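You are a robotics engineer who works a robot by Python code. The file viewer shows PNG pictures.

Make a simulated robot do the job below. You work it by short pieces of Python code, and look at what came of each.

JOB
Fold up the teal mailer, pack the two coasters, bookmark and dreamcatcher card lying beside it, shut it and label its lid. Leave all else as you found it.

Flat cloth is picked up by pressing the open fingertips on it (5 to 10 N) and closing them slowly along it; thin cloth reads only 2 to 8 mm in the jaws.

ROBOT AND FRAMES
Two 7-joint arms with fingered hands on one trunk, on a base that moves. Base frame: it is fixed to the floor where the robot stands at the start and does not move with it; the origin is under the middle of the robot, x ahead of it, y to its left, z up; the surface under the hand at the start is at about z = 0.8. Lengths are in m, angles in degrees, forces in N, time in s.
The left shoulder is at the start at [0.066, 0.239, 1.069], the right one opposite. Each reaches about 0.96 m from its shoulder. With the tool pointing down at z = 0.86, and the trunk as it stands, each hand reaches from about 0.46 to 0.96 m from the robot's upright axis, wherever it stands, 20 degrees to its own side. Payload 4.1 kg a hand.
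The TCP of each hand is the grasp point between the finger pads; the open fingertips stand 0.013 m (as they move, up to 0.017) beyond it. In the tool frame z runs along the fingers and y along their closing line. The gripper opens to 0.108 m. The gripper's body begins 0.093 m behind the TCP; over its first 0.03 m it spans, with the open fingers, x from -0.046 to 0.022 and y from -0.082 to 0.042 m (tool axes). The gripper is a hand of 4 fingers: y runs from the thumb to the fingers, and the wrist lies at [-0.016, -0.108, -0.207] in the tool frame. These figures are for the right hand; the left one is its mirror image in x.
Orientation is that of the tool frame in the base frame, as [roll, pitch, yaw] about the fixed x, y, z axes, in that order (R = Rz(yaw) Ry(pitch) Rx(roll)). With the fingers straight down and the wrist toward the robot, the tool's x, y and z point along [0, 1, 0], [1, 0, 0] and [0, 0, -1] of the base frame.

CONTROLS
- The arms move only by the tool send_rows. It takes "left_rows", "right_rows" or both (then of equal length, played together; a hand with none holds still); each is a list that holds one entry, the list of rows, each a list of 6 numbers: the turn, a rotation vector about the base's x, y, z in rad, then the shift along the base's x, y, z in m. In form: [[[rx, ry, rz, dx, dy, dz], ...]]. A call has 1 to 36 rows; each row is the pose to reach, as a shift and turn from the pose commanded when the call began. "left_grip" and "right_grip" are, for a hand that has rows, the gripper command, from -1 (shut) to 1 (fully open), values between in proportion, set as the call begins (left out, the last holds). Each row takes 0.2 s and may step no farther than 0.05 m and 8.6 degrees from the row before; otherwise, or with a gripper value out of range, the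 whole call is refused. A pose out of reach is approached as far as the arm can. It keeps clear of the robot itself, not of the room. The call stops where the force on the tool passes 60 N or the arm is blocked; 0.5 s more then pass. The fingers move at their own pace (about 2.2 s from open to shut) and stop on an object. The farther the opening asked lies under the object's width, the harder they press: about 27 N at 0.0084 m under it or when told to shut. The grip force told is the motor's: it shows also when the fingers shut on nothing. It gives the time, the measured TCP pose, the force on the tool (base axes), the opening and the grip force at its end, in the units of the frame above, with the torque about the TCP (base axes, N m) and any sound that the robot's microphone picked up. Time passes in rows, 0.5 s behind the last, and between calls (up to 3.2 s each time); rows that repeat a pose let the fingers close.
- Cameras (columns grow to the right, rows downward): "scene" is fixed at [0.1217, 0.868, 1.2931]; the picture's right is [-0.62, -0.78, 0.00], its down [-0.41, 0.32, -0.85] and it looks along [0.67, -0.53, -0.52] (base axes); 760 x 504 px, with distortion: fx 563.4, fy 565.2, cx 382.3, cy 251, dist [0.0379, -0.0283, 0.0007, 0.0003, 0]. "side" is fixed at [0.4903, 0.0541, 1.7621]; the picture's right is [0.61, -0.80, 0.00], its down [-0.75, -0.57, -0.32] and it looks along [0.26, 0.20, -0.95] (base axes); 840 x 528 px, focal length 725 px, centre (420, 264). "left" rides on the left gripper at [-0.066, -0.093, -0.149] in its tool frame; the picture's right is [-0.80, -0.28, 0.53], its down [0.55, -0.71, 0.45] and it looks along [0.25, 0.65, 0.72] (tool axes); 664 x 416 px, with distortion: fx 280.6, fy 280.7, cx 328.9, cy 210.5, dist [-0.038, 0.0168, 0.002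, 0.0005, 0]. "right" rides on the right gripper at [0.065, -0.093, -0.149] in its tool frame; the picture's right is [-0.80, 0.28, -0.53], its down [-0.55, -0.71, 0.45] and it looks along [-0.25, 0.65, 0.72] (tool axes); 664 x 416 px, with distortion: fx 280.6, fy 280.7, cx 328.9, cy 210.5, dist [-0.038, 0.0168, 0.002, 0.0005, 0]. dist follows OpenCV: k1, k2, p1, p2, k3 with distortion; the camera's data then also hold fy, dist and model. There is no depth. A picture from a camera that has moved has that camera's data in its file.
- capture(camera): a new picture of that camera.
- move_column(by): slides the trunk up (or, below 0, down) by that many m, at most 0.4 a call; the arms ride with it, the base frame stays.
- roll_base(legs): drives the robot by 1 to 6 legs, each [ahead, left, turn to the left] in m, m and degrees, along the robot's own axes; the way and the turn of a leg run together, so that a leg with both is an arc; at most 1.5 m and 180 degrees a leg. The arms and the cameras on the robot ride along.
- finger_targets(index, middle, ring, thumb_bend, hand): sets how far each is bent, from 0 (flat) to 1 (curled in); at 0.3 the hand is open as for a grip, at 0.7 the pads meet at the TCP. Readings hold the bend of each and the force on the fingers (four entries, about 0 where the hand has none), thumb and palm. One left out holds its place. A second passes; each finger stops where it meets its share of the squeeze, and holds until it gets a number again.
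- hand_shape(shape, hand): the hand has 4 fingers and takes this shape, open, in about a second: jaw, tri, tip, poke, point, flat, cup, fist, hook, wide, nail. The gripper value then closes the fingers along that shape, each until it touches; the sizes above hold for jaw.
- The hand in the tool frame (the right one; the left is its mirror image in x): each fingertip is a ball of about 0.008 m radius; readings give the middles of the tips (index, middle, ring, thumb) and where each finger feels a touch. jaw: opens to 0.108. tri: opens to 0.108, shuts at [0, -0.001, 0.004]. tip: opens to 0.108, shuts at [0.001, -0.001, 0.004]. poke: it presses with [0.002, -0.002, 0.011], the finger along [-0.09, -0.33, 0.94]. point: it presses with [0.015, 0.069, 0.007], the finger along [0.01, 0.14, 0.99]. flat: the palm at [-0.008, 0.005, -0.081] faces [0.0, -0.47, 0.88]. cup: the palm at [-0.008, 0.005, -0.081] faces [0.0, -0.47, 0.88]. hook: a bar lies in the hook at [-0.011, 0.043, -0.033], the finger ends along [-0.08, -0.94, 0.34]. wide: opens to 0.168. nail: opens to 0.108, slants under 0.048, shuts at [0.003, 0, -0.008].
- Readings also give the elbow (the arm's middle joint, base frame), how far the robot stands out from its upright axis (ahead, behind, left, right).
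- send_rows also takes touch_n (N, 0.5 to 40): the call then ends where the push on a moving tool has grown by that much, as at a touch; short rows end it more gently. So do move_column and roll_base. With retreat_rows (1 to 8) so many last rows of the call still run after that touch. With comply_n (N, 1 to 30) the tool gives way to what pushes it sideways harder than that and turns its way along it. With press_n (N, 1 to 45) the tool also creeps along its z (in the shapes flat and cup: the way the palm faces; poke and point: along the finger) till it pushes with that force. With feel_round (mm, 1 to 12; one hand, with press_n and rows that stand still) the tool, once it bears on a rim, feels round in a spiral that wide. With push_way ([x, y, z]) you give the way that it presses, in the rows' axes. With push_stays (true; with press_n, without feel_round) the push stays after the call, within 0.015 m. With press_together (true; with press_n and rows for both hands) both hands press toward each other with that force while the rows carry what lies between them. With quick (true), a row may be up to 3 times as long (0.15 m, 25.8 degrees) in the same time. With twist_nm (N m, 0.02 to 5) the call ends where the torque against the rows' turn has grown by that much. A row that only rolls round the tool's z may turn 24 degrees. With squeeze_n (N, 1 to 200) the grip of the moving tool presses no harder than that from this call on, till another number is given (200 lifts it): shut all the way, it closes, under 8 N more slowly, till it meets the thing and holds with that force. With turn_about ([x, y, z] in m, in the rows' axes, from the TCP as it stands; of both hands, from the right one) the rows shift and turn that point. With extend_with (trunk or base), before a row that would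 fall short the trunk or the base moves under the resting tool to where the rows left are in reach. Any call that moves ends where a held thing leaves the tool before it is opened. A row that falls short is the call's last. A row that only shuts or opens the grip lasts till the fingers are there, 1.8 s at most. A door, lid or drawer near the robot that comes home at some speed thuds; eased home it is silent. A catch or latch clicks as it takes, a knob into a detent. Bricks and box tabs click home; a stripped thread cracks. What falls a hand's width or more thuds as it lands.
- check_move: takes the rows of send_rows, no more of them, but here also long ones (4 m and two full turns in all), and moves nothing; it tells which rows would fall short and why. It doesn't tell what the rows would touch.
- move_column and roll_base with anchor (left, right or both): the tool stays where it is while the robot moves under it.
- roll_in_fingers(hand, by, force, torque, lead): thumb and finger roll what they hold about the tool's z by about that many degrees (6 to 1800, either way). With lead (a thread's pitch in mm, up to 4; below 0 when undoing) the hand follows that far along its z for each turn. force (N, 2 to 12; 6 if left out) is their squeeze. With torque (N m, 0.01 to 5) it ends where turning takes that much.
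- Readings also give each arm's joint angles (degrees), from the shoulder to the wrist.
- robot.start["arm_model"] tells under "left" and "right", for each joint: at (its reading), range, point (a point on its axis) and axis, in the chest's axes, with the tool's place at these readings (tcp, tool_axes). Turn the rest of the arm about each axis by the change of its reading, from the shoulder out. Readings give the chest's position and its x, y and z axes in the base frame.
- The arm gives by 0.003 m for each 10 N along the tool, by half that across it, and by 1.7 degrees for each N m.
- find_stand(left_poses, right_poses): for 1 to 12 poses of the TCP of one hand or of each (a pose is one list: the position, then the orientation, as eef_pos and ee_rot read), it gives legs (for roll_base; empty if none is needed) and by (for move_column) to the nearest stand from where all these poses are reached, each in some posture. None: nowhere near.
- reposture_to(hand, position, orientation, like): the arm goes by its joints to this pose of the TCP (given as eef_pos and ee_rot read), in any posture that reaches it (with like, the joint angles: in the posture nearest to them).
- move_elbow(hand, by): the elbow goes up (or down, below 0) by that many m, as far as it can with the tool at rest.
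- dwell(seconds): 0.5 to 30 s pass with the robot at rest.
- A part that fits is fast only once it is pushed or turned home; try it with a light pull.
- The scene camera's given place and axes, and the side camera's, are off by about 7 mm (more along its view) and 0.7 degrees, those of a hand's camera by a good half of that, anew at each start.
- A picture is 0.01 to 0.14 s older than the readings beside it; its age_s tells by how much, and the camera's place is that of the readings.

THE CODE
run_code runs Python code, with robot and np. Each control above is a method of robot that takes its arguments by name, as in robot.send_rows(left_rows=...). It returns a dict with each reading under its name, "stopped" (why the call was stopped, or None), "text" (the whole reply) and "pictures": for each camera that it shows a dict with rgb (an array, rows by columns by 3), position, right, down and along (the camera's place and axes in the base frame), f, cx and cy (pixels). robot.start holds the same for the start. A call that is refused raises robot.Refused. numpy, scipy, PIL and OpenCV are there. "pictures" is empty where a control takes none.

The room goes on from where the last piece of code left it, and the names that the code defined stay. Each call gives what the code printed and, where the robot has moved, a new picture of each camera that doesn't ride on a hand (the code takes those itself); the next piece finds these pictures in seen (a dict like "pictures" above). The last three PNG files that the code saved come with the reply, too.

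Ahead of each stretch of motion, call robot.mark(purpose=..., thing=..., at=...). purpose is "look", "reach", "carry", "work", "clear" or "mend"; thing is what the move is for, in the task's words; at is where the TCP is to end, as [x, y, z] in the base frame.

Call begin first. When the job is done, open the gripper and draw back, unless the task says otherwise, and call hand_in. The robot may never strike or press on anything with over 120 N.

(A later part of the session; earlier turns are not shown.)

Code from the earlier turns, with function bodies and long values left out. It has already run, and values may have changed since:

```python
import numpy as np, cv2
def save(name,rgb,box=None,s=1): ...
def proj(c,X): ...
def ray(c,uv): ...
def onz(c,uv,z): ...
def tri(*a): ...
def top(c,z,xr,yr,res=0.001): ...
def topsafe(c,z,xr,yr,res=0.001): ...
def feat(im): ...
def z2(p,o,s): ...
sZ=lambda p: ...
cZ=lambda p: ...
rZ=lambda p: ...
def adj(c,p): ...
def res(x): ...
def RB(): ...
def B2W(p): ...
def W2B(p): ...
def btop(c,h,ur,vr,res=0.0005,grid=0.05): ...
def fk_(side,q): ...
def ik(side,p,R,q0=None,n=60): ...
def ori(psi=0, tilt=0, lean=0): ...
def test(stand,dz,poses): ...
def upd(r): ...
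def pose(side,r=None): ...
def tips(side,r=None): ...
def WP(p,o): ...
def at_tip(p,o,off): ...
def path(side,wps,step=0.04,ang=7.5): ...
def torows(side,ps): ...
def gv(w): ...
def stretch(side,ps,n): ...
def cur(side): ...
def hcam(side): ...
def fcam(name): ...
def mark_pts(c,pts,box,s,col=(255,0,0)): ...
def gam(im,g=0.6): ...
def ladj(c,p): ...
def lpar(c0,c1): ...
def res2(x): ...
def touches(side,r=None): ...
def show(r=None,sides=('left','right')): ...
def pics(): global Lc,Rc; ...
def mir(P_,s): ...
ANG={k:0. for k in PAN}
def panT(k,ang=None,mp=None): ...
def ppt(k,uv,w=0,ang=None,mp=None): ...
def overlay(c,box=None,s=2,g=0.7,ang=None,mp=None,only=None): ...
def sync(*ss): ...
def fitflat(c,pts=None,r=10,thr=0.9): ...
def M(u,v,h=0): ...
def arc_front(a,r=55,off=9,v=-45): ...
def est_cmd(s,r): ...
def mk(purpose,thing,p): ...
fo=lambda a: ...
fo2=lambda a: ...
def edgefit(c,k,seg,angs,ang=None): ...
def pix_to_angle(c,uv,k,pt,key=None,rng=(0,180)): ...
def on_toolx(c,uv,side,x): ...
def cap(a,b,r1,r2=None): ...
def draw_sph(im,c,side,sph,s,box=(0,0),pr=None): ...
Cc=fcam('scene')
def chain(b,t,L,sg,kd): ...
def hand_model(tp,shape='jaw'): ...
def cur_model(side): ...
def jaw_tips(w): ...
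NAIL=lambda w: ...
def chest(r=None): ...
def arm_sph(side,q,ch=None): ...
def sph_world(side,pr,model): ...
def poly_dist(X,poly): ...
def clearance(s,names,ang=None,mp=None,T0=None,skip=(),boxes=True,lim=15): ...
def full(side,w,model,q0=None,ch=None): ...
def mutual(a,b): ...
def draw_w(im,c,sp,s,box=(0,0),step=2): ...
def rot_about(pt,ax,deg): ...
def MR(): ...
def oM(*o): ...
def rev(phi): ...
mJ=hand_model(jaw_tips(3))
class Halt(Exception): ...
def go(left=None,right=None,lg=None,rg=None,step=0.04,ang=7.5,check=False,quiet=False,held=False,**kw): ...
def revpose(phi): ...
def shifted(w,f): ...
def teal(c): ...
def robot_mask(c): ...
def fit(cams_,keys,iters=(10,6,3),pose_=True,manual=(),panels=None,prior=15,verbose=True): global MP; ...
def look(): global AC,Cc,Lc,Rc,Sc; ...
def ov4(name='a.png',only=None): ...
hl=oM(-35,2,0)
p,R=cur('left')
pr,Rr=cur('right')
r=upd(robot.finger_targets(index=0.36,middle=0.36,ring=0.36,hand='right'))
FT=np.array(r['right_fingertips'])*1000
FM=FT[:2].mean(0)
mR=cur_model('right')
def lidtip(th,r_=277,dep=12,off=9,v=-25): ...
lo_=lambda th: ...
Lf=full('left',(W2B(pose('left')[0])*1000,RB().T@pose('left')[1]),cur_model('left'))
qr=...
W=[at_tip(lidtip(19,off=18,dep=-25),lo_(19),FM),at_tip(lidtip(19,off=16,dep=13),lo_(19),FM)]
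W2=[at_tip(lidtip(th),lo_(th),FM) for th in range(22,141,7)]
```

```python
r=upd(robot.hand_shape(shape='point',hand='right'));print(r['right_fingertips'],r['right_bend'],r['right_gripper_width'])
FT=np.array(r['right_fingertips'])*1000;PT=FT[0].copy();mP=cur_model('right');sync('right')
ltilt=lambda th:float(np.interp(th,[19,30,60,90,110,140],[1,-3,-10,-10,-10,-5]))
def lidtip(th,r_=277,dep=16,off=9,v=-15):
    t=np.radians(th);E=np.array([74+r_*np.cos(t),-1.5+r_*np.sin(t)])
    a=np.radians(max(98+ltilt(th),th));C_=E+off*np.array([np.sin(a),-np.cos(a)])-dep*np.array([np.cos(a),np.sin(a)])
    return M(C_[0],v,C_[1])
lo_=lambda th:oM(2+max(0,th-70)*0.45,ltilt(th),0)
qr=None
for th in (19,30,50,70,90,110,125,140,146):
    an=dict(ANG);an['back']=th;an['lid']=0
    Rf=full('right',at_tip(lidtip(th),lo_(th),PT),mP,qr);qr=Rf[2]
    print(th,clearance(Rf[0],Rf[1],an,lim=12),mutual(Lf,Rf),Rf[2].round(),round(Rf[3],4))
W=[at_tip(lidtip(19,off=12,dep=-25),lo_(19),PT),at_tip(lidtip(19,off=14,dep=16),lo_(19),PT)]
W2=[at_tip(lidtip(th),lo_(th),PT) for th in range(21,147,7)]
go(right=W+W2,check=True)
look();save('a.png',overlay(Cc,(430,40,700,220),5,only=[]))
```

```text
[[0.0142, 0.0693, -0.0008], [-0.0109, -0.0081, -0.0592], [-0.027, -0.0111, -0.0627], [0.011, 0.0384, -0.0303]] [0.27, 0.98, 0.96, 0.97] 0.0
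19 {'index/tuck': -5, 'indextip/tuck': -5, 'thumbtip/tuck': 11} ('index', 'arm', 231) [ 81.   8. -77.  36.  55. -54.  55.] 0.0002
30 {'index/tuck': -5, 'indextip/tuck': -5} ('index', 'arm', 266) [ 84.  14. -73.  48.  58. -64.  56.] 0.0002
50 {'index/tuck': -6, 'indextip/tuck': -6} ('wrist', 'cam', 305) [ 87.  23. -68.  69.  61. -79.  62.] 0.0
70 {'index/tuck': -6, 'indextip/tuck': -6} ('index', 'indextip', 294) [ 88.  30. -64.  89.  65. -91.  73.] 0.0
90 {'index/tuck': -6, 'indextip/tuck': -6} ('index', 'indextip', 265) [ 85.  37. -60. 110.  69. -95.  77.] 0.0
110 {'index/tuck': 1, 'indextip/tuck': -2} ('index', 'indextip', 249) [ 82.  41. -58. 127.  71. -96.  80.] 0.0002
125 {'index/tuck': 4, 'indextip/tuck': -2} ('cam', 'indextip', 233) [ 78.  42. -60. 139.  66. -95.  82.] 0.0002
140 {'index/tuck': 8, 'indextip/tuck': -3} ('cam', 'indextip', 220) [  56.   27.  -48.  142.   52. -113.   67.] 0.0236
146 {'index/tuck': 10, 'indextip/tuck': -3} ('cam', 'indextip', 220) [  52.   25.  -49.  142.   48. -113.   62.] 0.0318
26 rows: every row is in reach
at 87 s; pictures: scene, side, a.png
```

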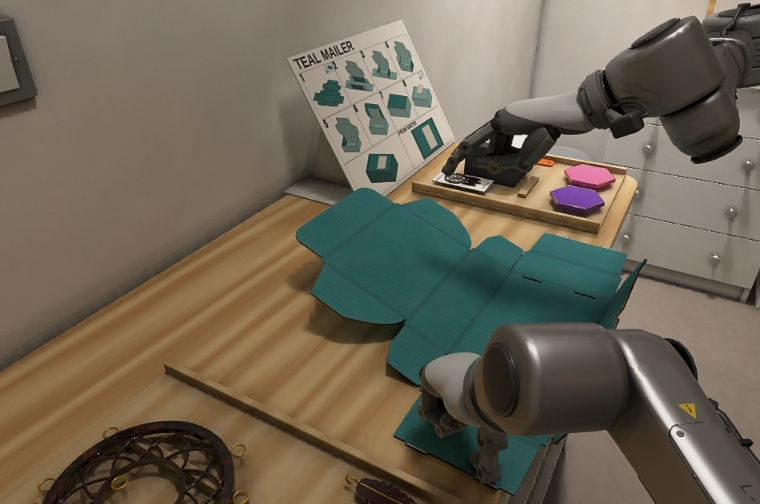

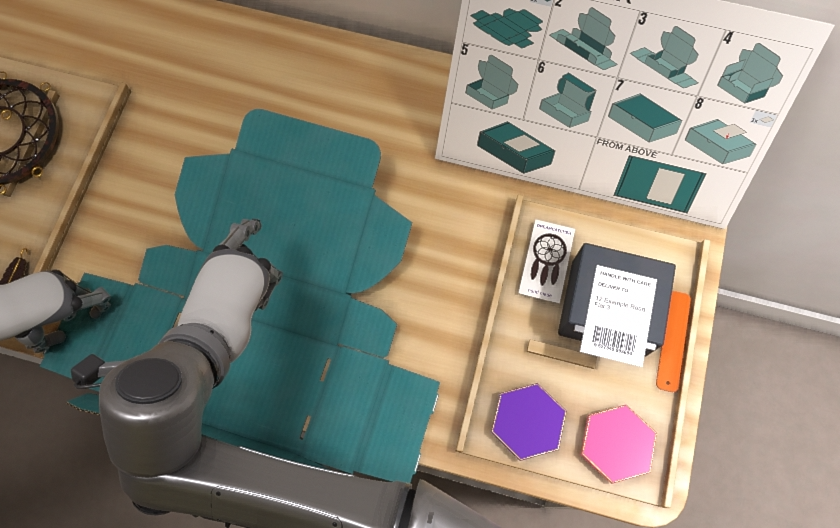

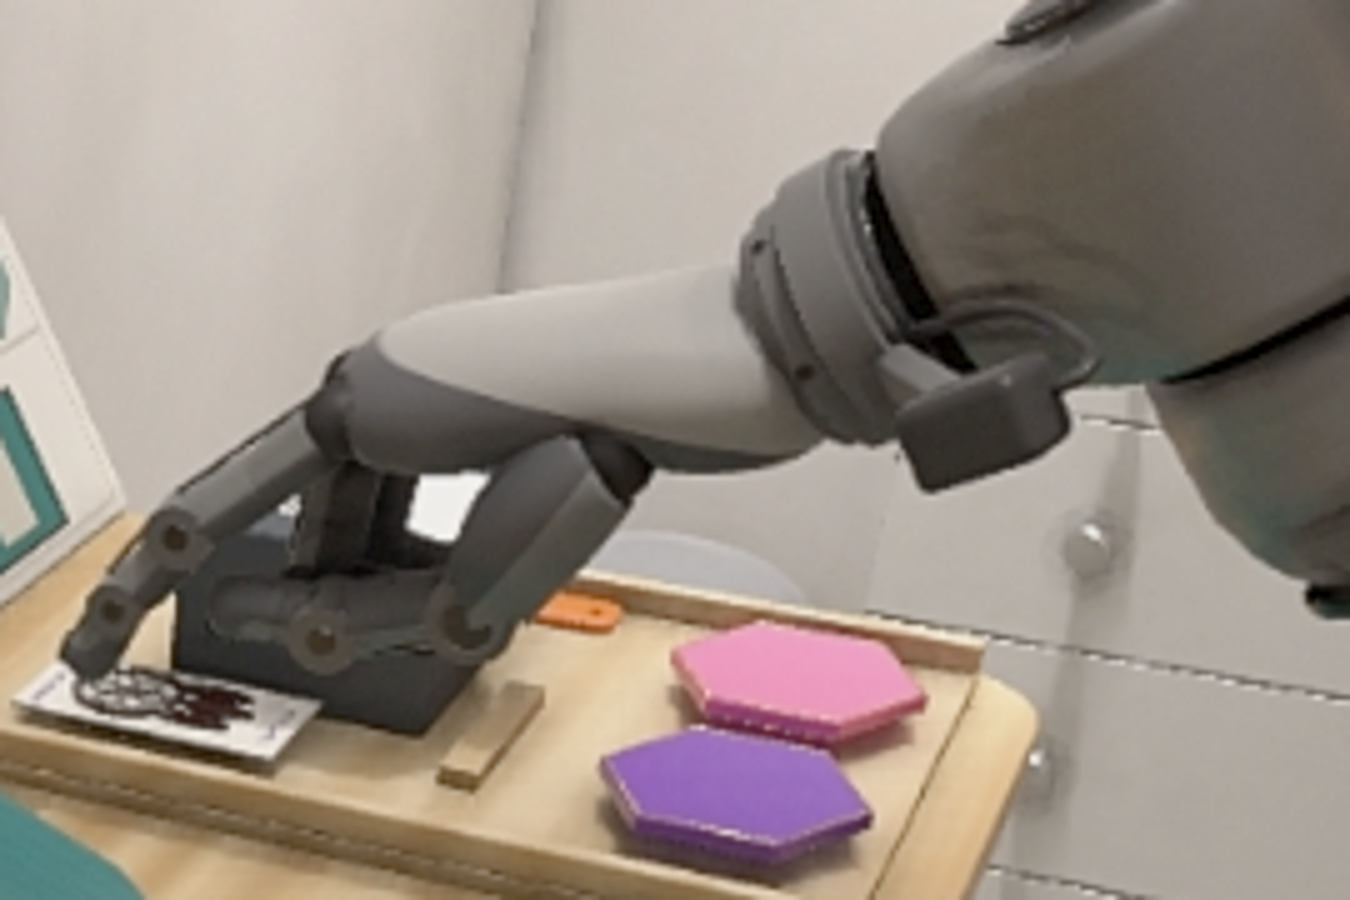

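```python
lo_=lambda th:oM(float(np.interp(th,[60,140],[2,62])),ltilt(th),0)
W=[at_tip(lidtip(19,off=13,dep=-25),lo_(19),PT),at_tip(lidtip(19,off=15,dep=17),lo_(19),PT)]
mk('reach','teal mailer (lid edge)',W[-1][0])
go(right=W)
W2=[at_tip(lidtip(th,off=11 if th<100 else 9,dep=17),lo_(th),PT) for th in [20,24,29,35,42,50,58,66,74,82,90,98,106,114,122]]
mk('work','teal mailer (fold the back wall up)',W2[-1][0])
go(right=W2[:6])
look();ANG['back']=48;fit(AC,['back','lid'],iters=(20,10,5,3));ov4()
```

```text
t 88.8 stopped: None
  right tcp [153.4 -42.8  70.3] ori [-0.4  0.9 -0.2] F [ 0.4 -0.7 -0.2] w 0.0 gf 0.1 point ff [0.0, 0.0, 0.0, 0.0, 0.0, 0.0]
     tips [[221, -28, 72], [145, -53, 131], [142, -69, 138], [188, -32, 101]] touch None q [83, 3, -78, 24, 61, -50, 48]
t 91.4 stopped: None
  right tcp [ 54.  -40.2 203.9] ori [-0.1 -7.6 -0.2] F [-0.   0.4 -0.8] w 0.1038 gf 0.1 point ff [0.8, 0.1, 0.1, 0.0, 0.2, 0.0]
     tips [[121, -26, 194], [55, -50, 265], [53, -67, 273], [93, -29, 229]] touch [[112.8, -25.6, 211.5], None, None, None] q [86, 24, -66, 71, 60, -81, 63]
MP [-135.8   -2.4   -2.4] {'back': (45.8, 5), 'lid': (7.4, 17)} n 663 med 0.45
at 91 s; pictures: scene, side, a.png
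```

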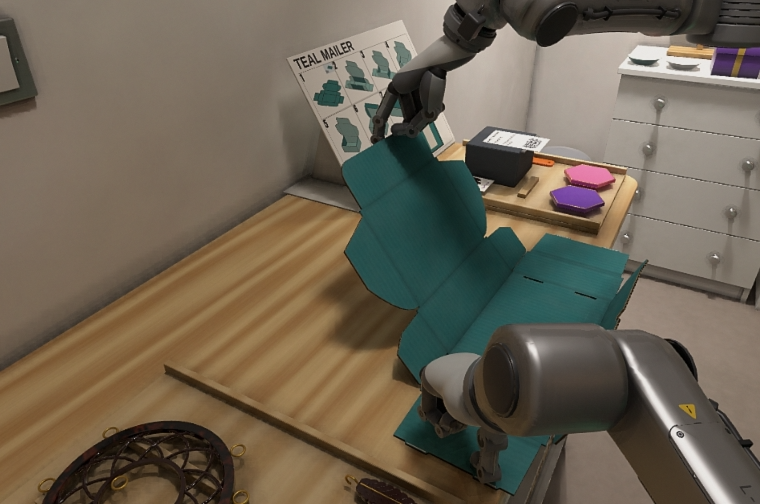

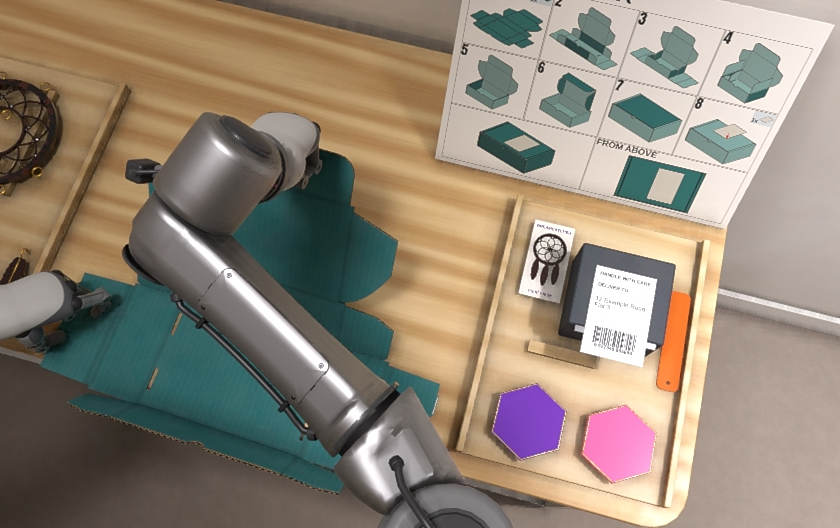

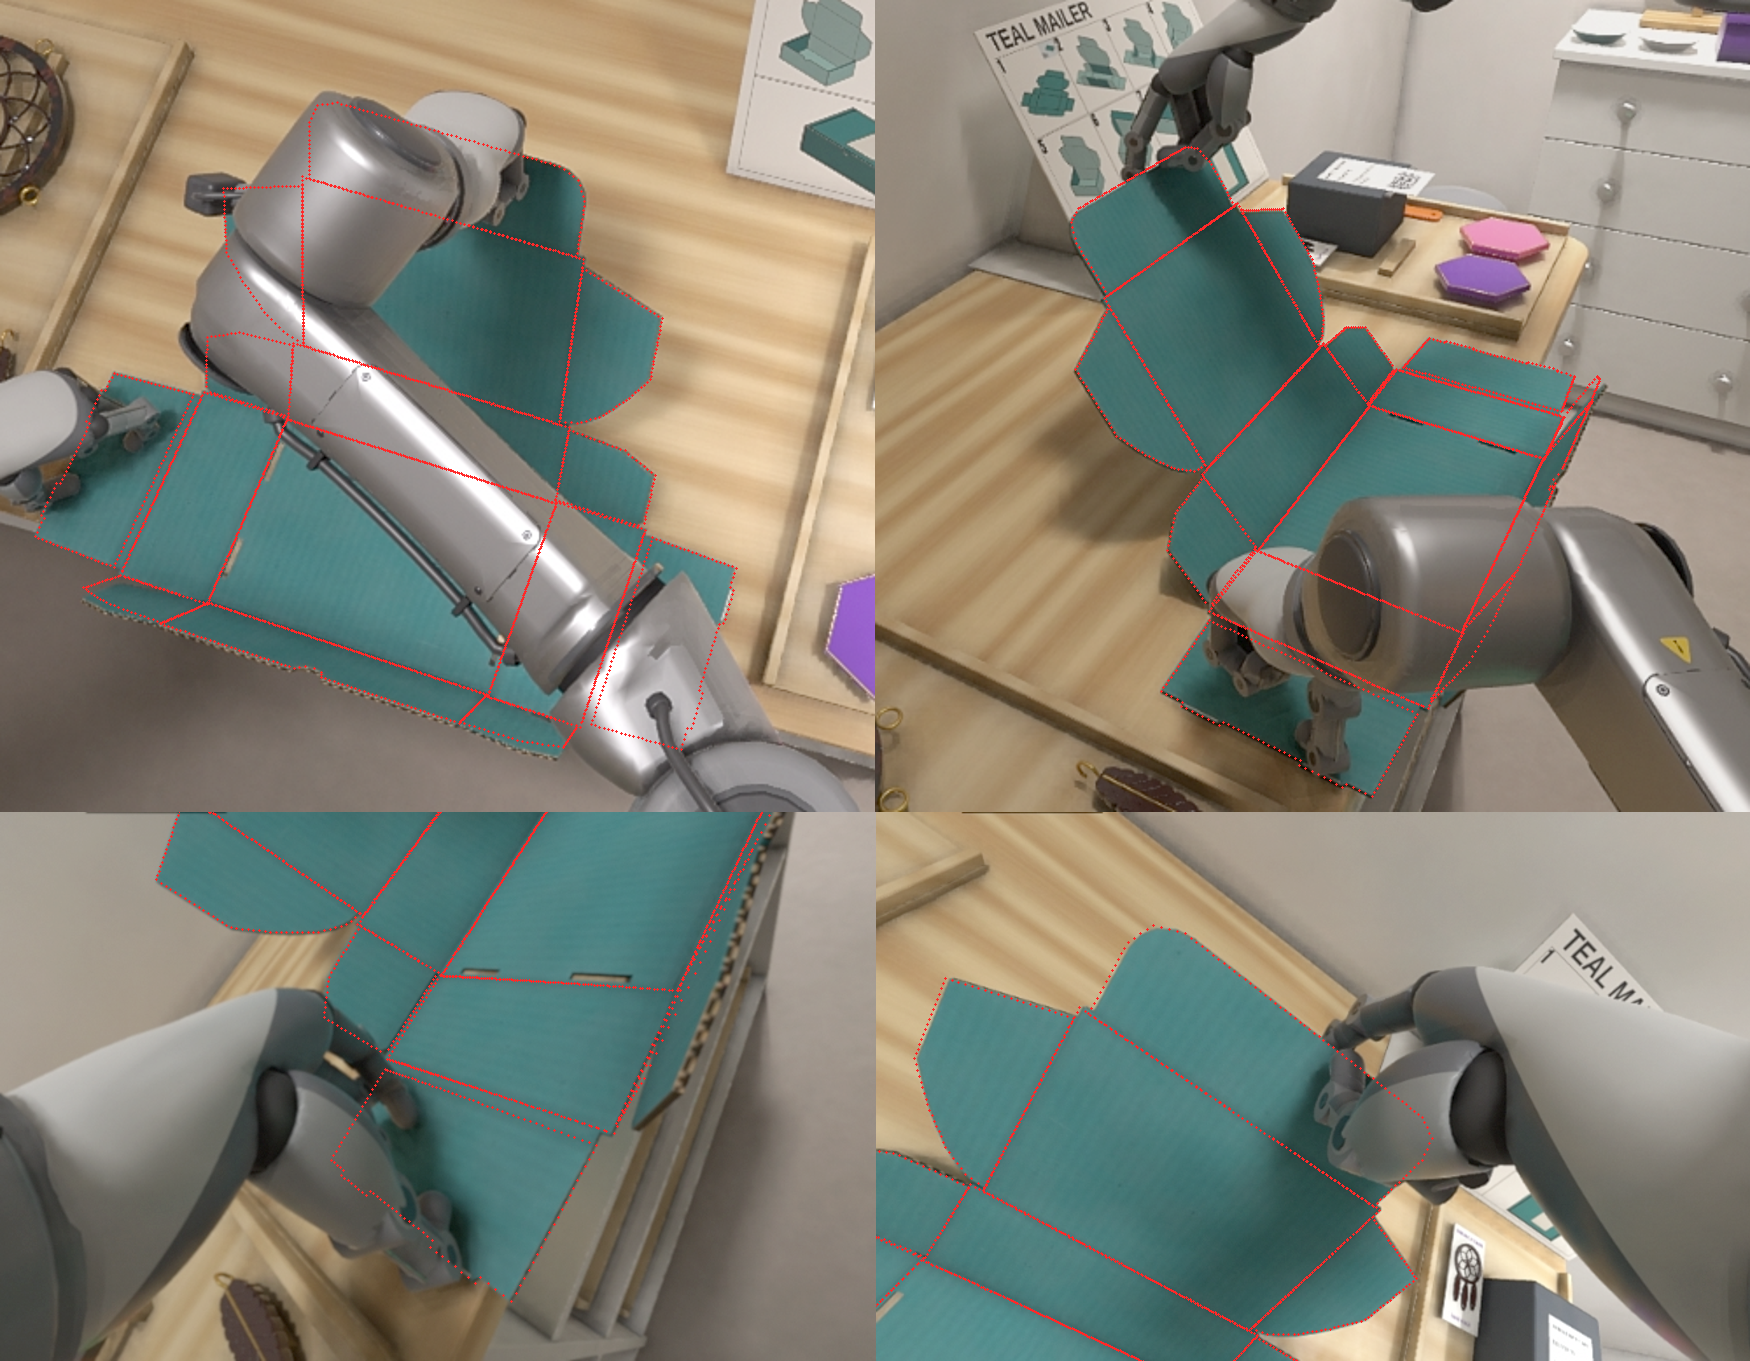

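```python
W2=[at_tip(lidtip(th,off=11 if th<100 else 9,dep=19),lo_(th),PT) for th in [58,66,74,82,90,98,106,114,122,130]]
go(right=W2);show(sides=('left',))
look();ANG['back']=120;ANG['lid']=12;fit(AC,['back','lid','tuck'],iters=(20,10,5,3));ov4()
```

```text
t 93.9 stopped: None
  right tcp [-251.2  -77.6  207.9] ori [52.1 -6.6  0.2] F [-0.5  0.3  1. ] w 0.1038 gf 0.2 point ff [0.5, 0.0, 0.1, 0.0, 0.1, 0.0]
     tips [[-223, -17, 200], [-243, -84, 269], [-231, -96, 277], [-236, -41, 233]] touch [[-226.6, -16.2, 195.8], None, None, None] q [69, 48, -54, 138, 69, -82, 47]
t 93.9 stopped: None
  left tcp [-1.285e+02  2.254e+02 -1.000e-01] ori [-37.2   1.8   0.1] F [ 1.1  0.8 17.9] w 0.0402 gf 0.1 nail ff [3.9, 0.1, 0.1, 0.1, 14.0, 0.1]
     tips [[-107, 208, 9], [-128, 236, 51], [-120, 252, 59], [-151, 243, 8]] touch [[-110.2, 206.1, -0.9], None, None, [-150.0, 237.3, -1.2]] q [23, 57, -34, 116, 52, -58, 14]
MP [-136.6   -2.3   -2.6] {'back': (114.3, 112), 'lid': (23.9, 59), 'tuck': (-7.5, 68)} n 977 med 0.46
at 94 s; pictures: scene, side, a.png
```

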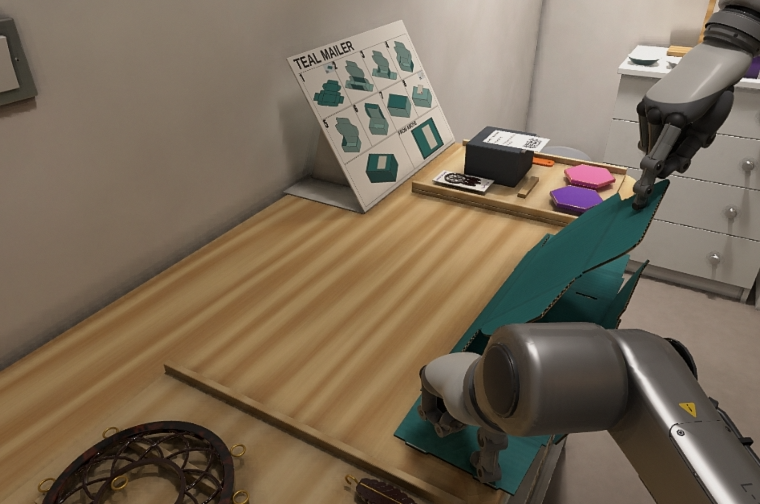

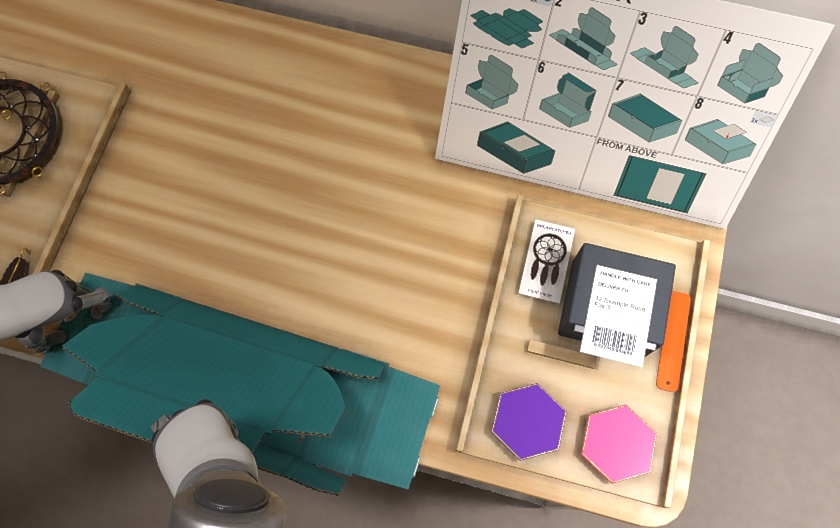

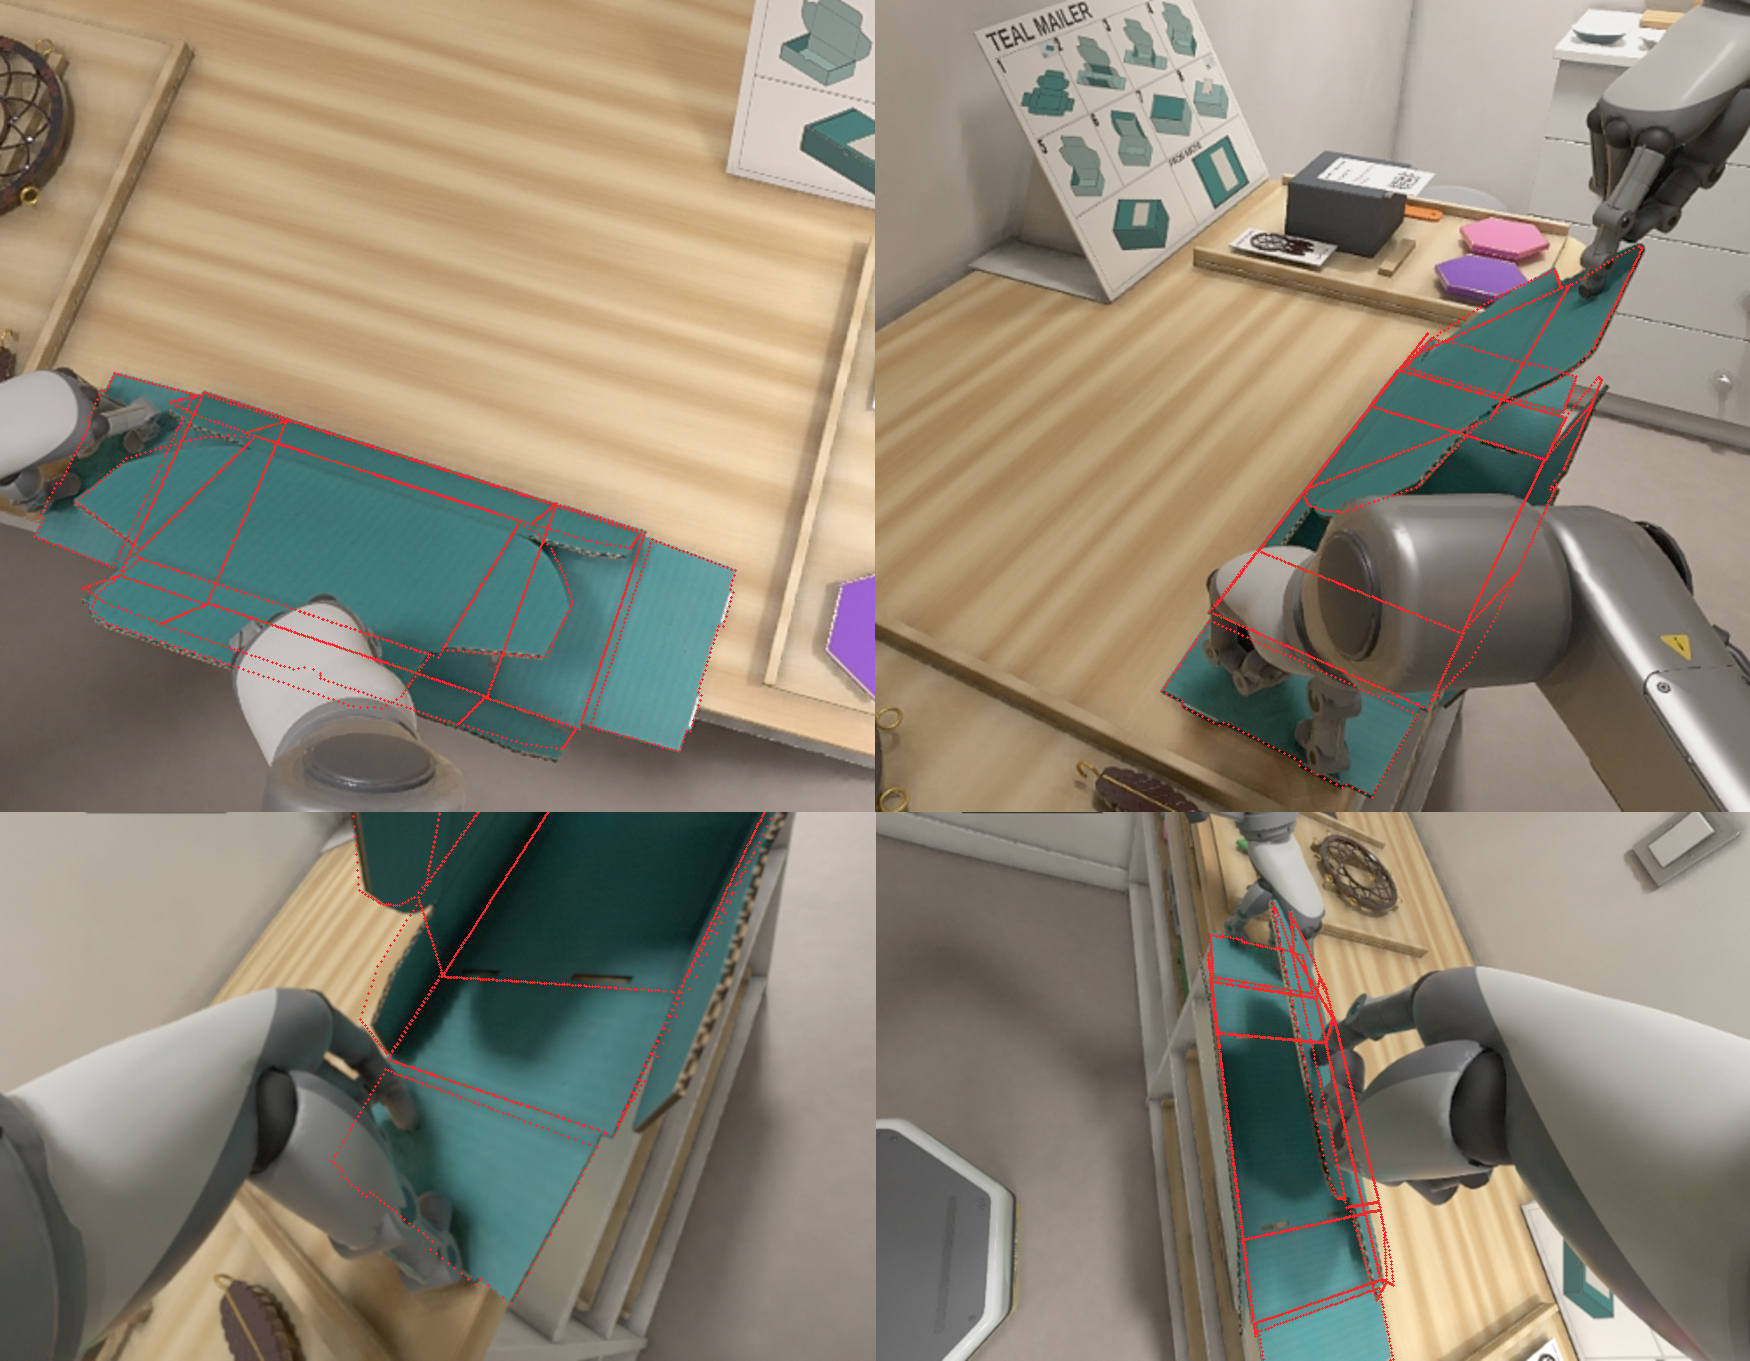

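```python
ANG.update(back=122,lid=11,tuck=2)
fit(AC,['back','lid','tuck'],iters=(3,3),pose_=False,manual=[(Lc,(326.5,72),'back',(143,110)),(Lc,(283,159),'beL',(125,180))])
lo_=lambda th:oM(float(np.interp(th,[60,140],[2,62])),ltilt(th),0)
W2=[at_tip(lidtip(th,off=9,dep=21),lo_(th),PT) for th in [135,140,144,148]]
go(right=W2)
look();ANG['back']=138;ANG['lid']=13;fit(AC,['back','lid','tuck'],iters=(6,4,3),pose_=False);ov4()
```

```text
MP [-136.6   -2.3   -2.6] {'back': (123.4, 101), 'lid': (8.3, 24), 'tuck': (2.1, 82)} n 1035 med 0.45
t 96.0 stopped: None
  right tcp [-296.7  -77.1  145.8] ori [59.6 -4.9  0.4] F [-0.1  0.6  1.5] w 0.0 gf 0.2 point ff [1.2, 0.1, 0.1, 0.0, 0.0, 0.0]
     tips [[-276, -12, 140], [-289, -84, 207], [-275, -95, 214], [-287, -39, 172]] touch [[-278.8, -9.8, 134.0], None, None, None] q [47, 35, -44, 144, 58, -96, 35]
MP [-136.6   -2.3   -2.6] {'back': (136.5, 122), 'lid': (15.7, 21), 'tuck': (0.5, 121)} n 808 med 0.44
at 96 s; pictures: scene, side, a.png
```

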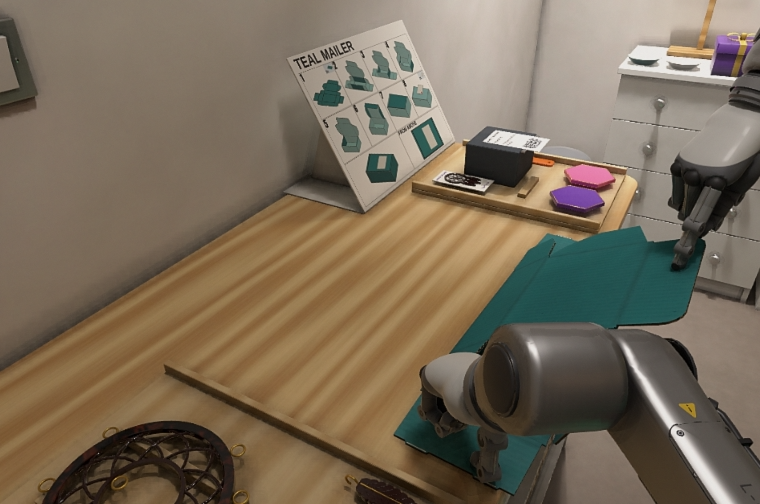

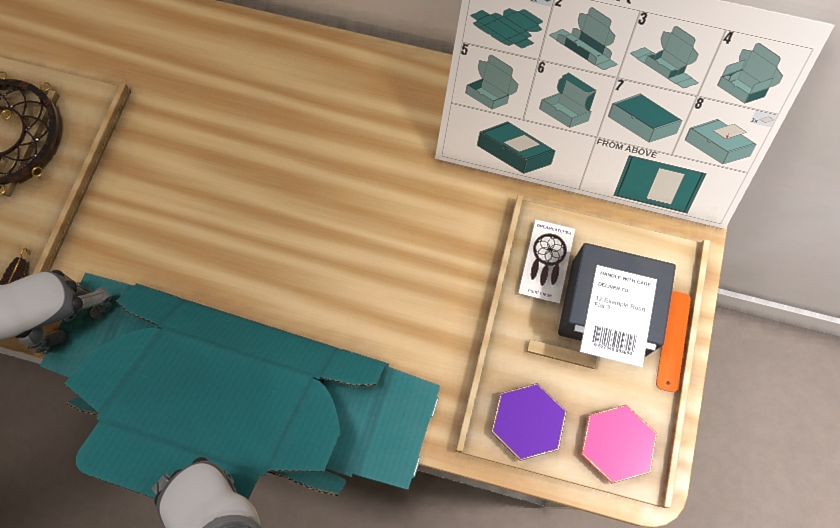

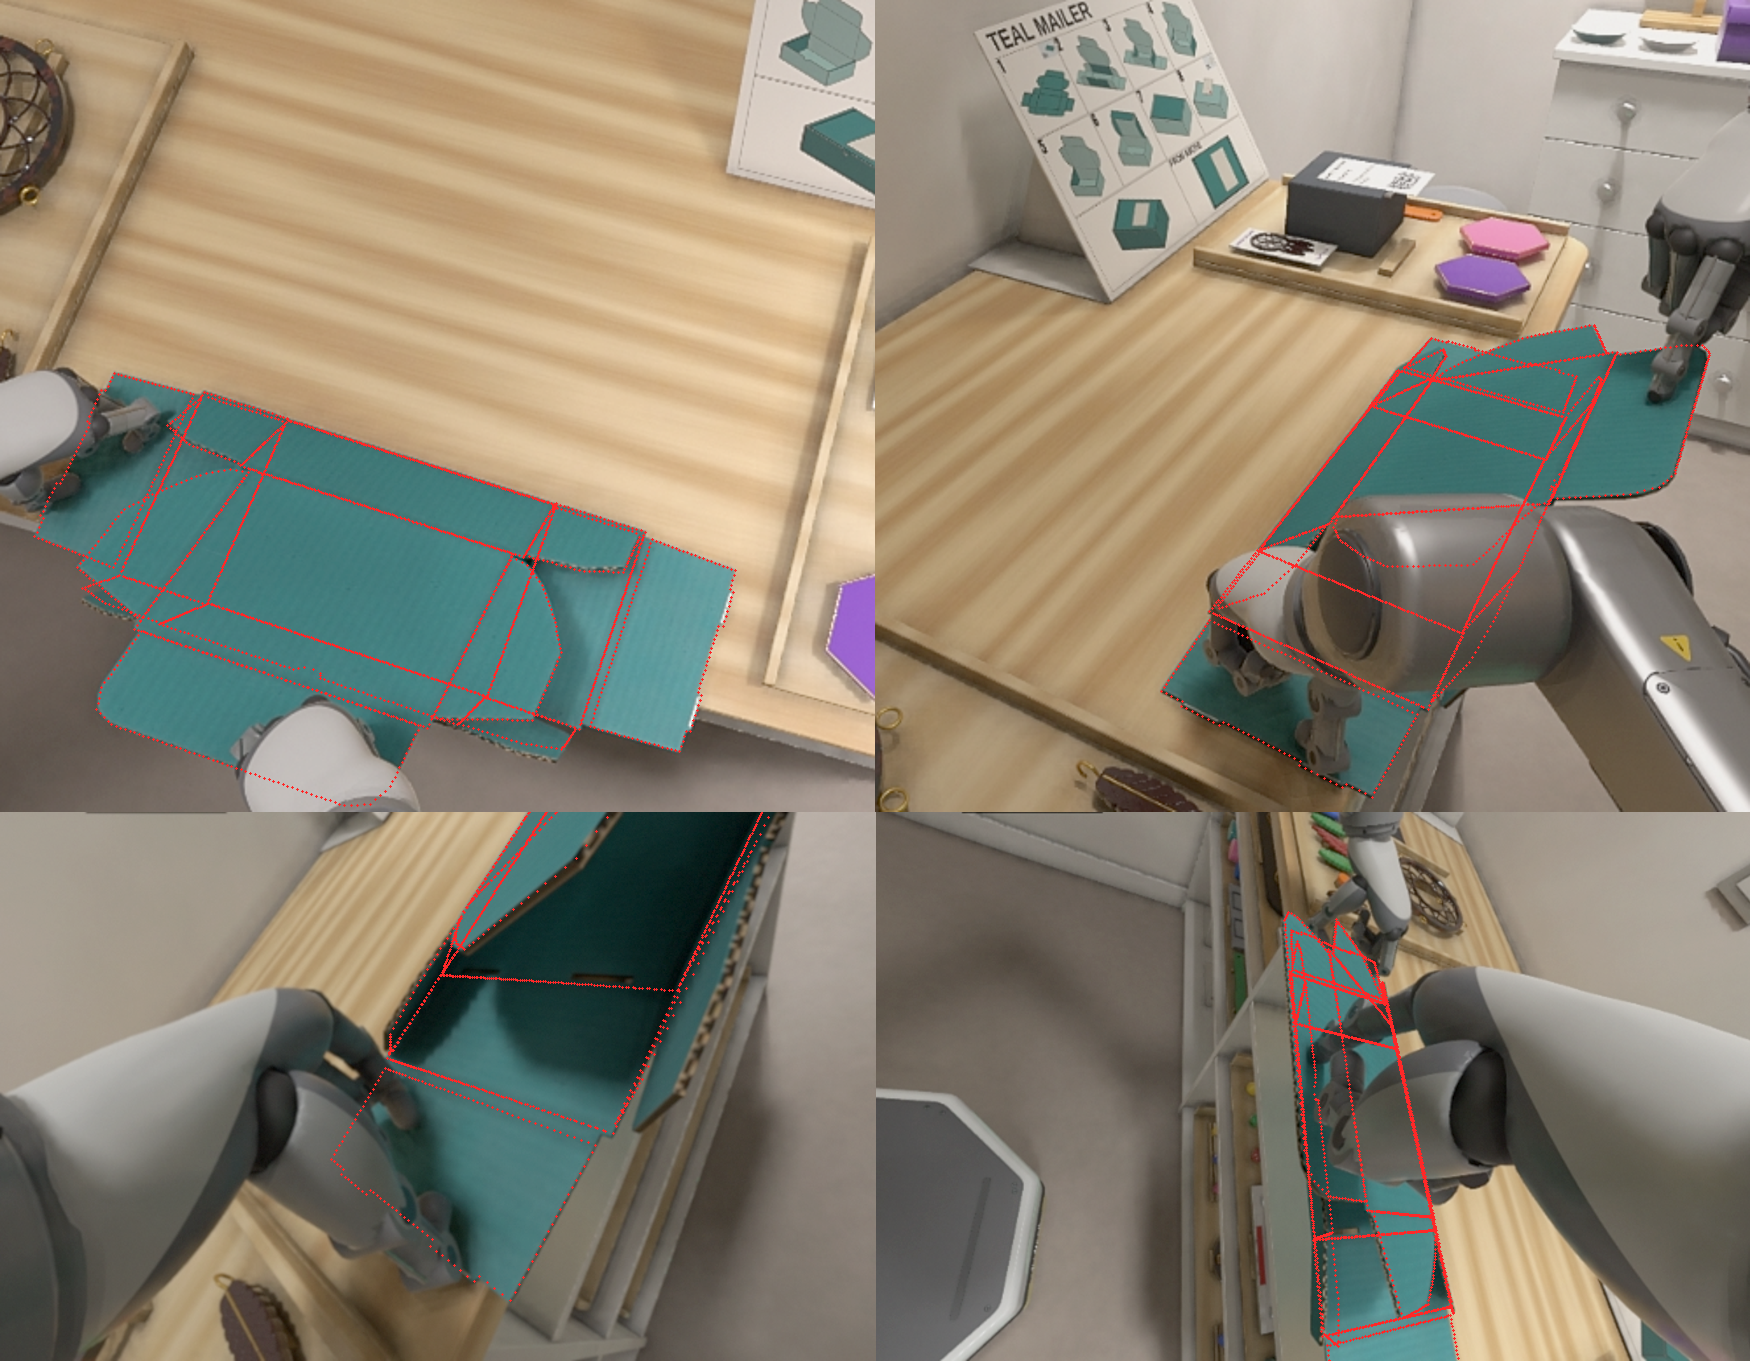

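```python
lo2=lambda th:oM(float(np.interp(th,[70,140],[25,62])),ltilt(th),0)
W2=[at_tip(lidtip(th,off=10,dep=d),lo2(th),PT) for th,d in [(140,21),(131,20),(122,20),(113,19),(104,18),(95,18),(86,16),(78,14),(71,8),(68,-8),(70,-28)]]
W2+=[at_tip(M(40,-130,290),oM(25,0,0),PT),at_tip(M(-100,-160,160),oM(20,0,0),PT)]
mk('clear','teal mailer (let the lid settle)',W2[-1][0])
go(right=W2)
look();ANG.update(back=65,lid=3,tuck=0);fit(AC,['back','lid','tuck','front'],iters=(20,10,5,3));ov4()
```

```text
t 100.4 stopped: None
  right tcp [-227.2 -180.7  232.2] ori [20.2 -0.2 -0.4] F [ 0.3 -0.4 -1. ] w 0.1036 gf 0.1 point ff [0.0, 0.0, 0.0, 0.1, 0.1, 0.1]
     tips [[-169, -143, 232], [-231, -192, 293], [-228, -209, 301], [-198, -158, 262]] touch None q [48, 38, -27, 144, 53, -115, 57]
  >> right hand out of reach, approached as far as the arm can: row 19 (row 19: joint 4, 6 at its end (1 is at the shoulder); short by 0.028 m and 1.0 degrees)
MP [-136.7   -2.    -2.7] {'back': (63.0, 9), 'lid': (1.3, 18), 'tuck': (1.7, 154), 'front': (70.1, 110)} n 1008 med 0.46
at 100 s; pictures: scene, side, a.png
```

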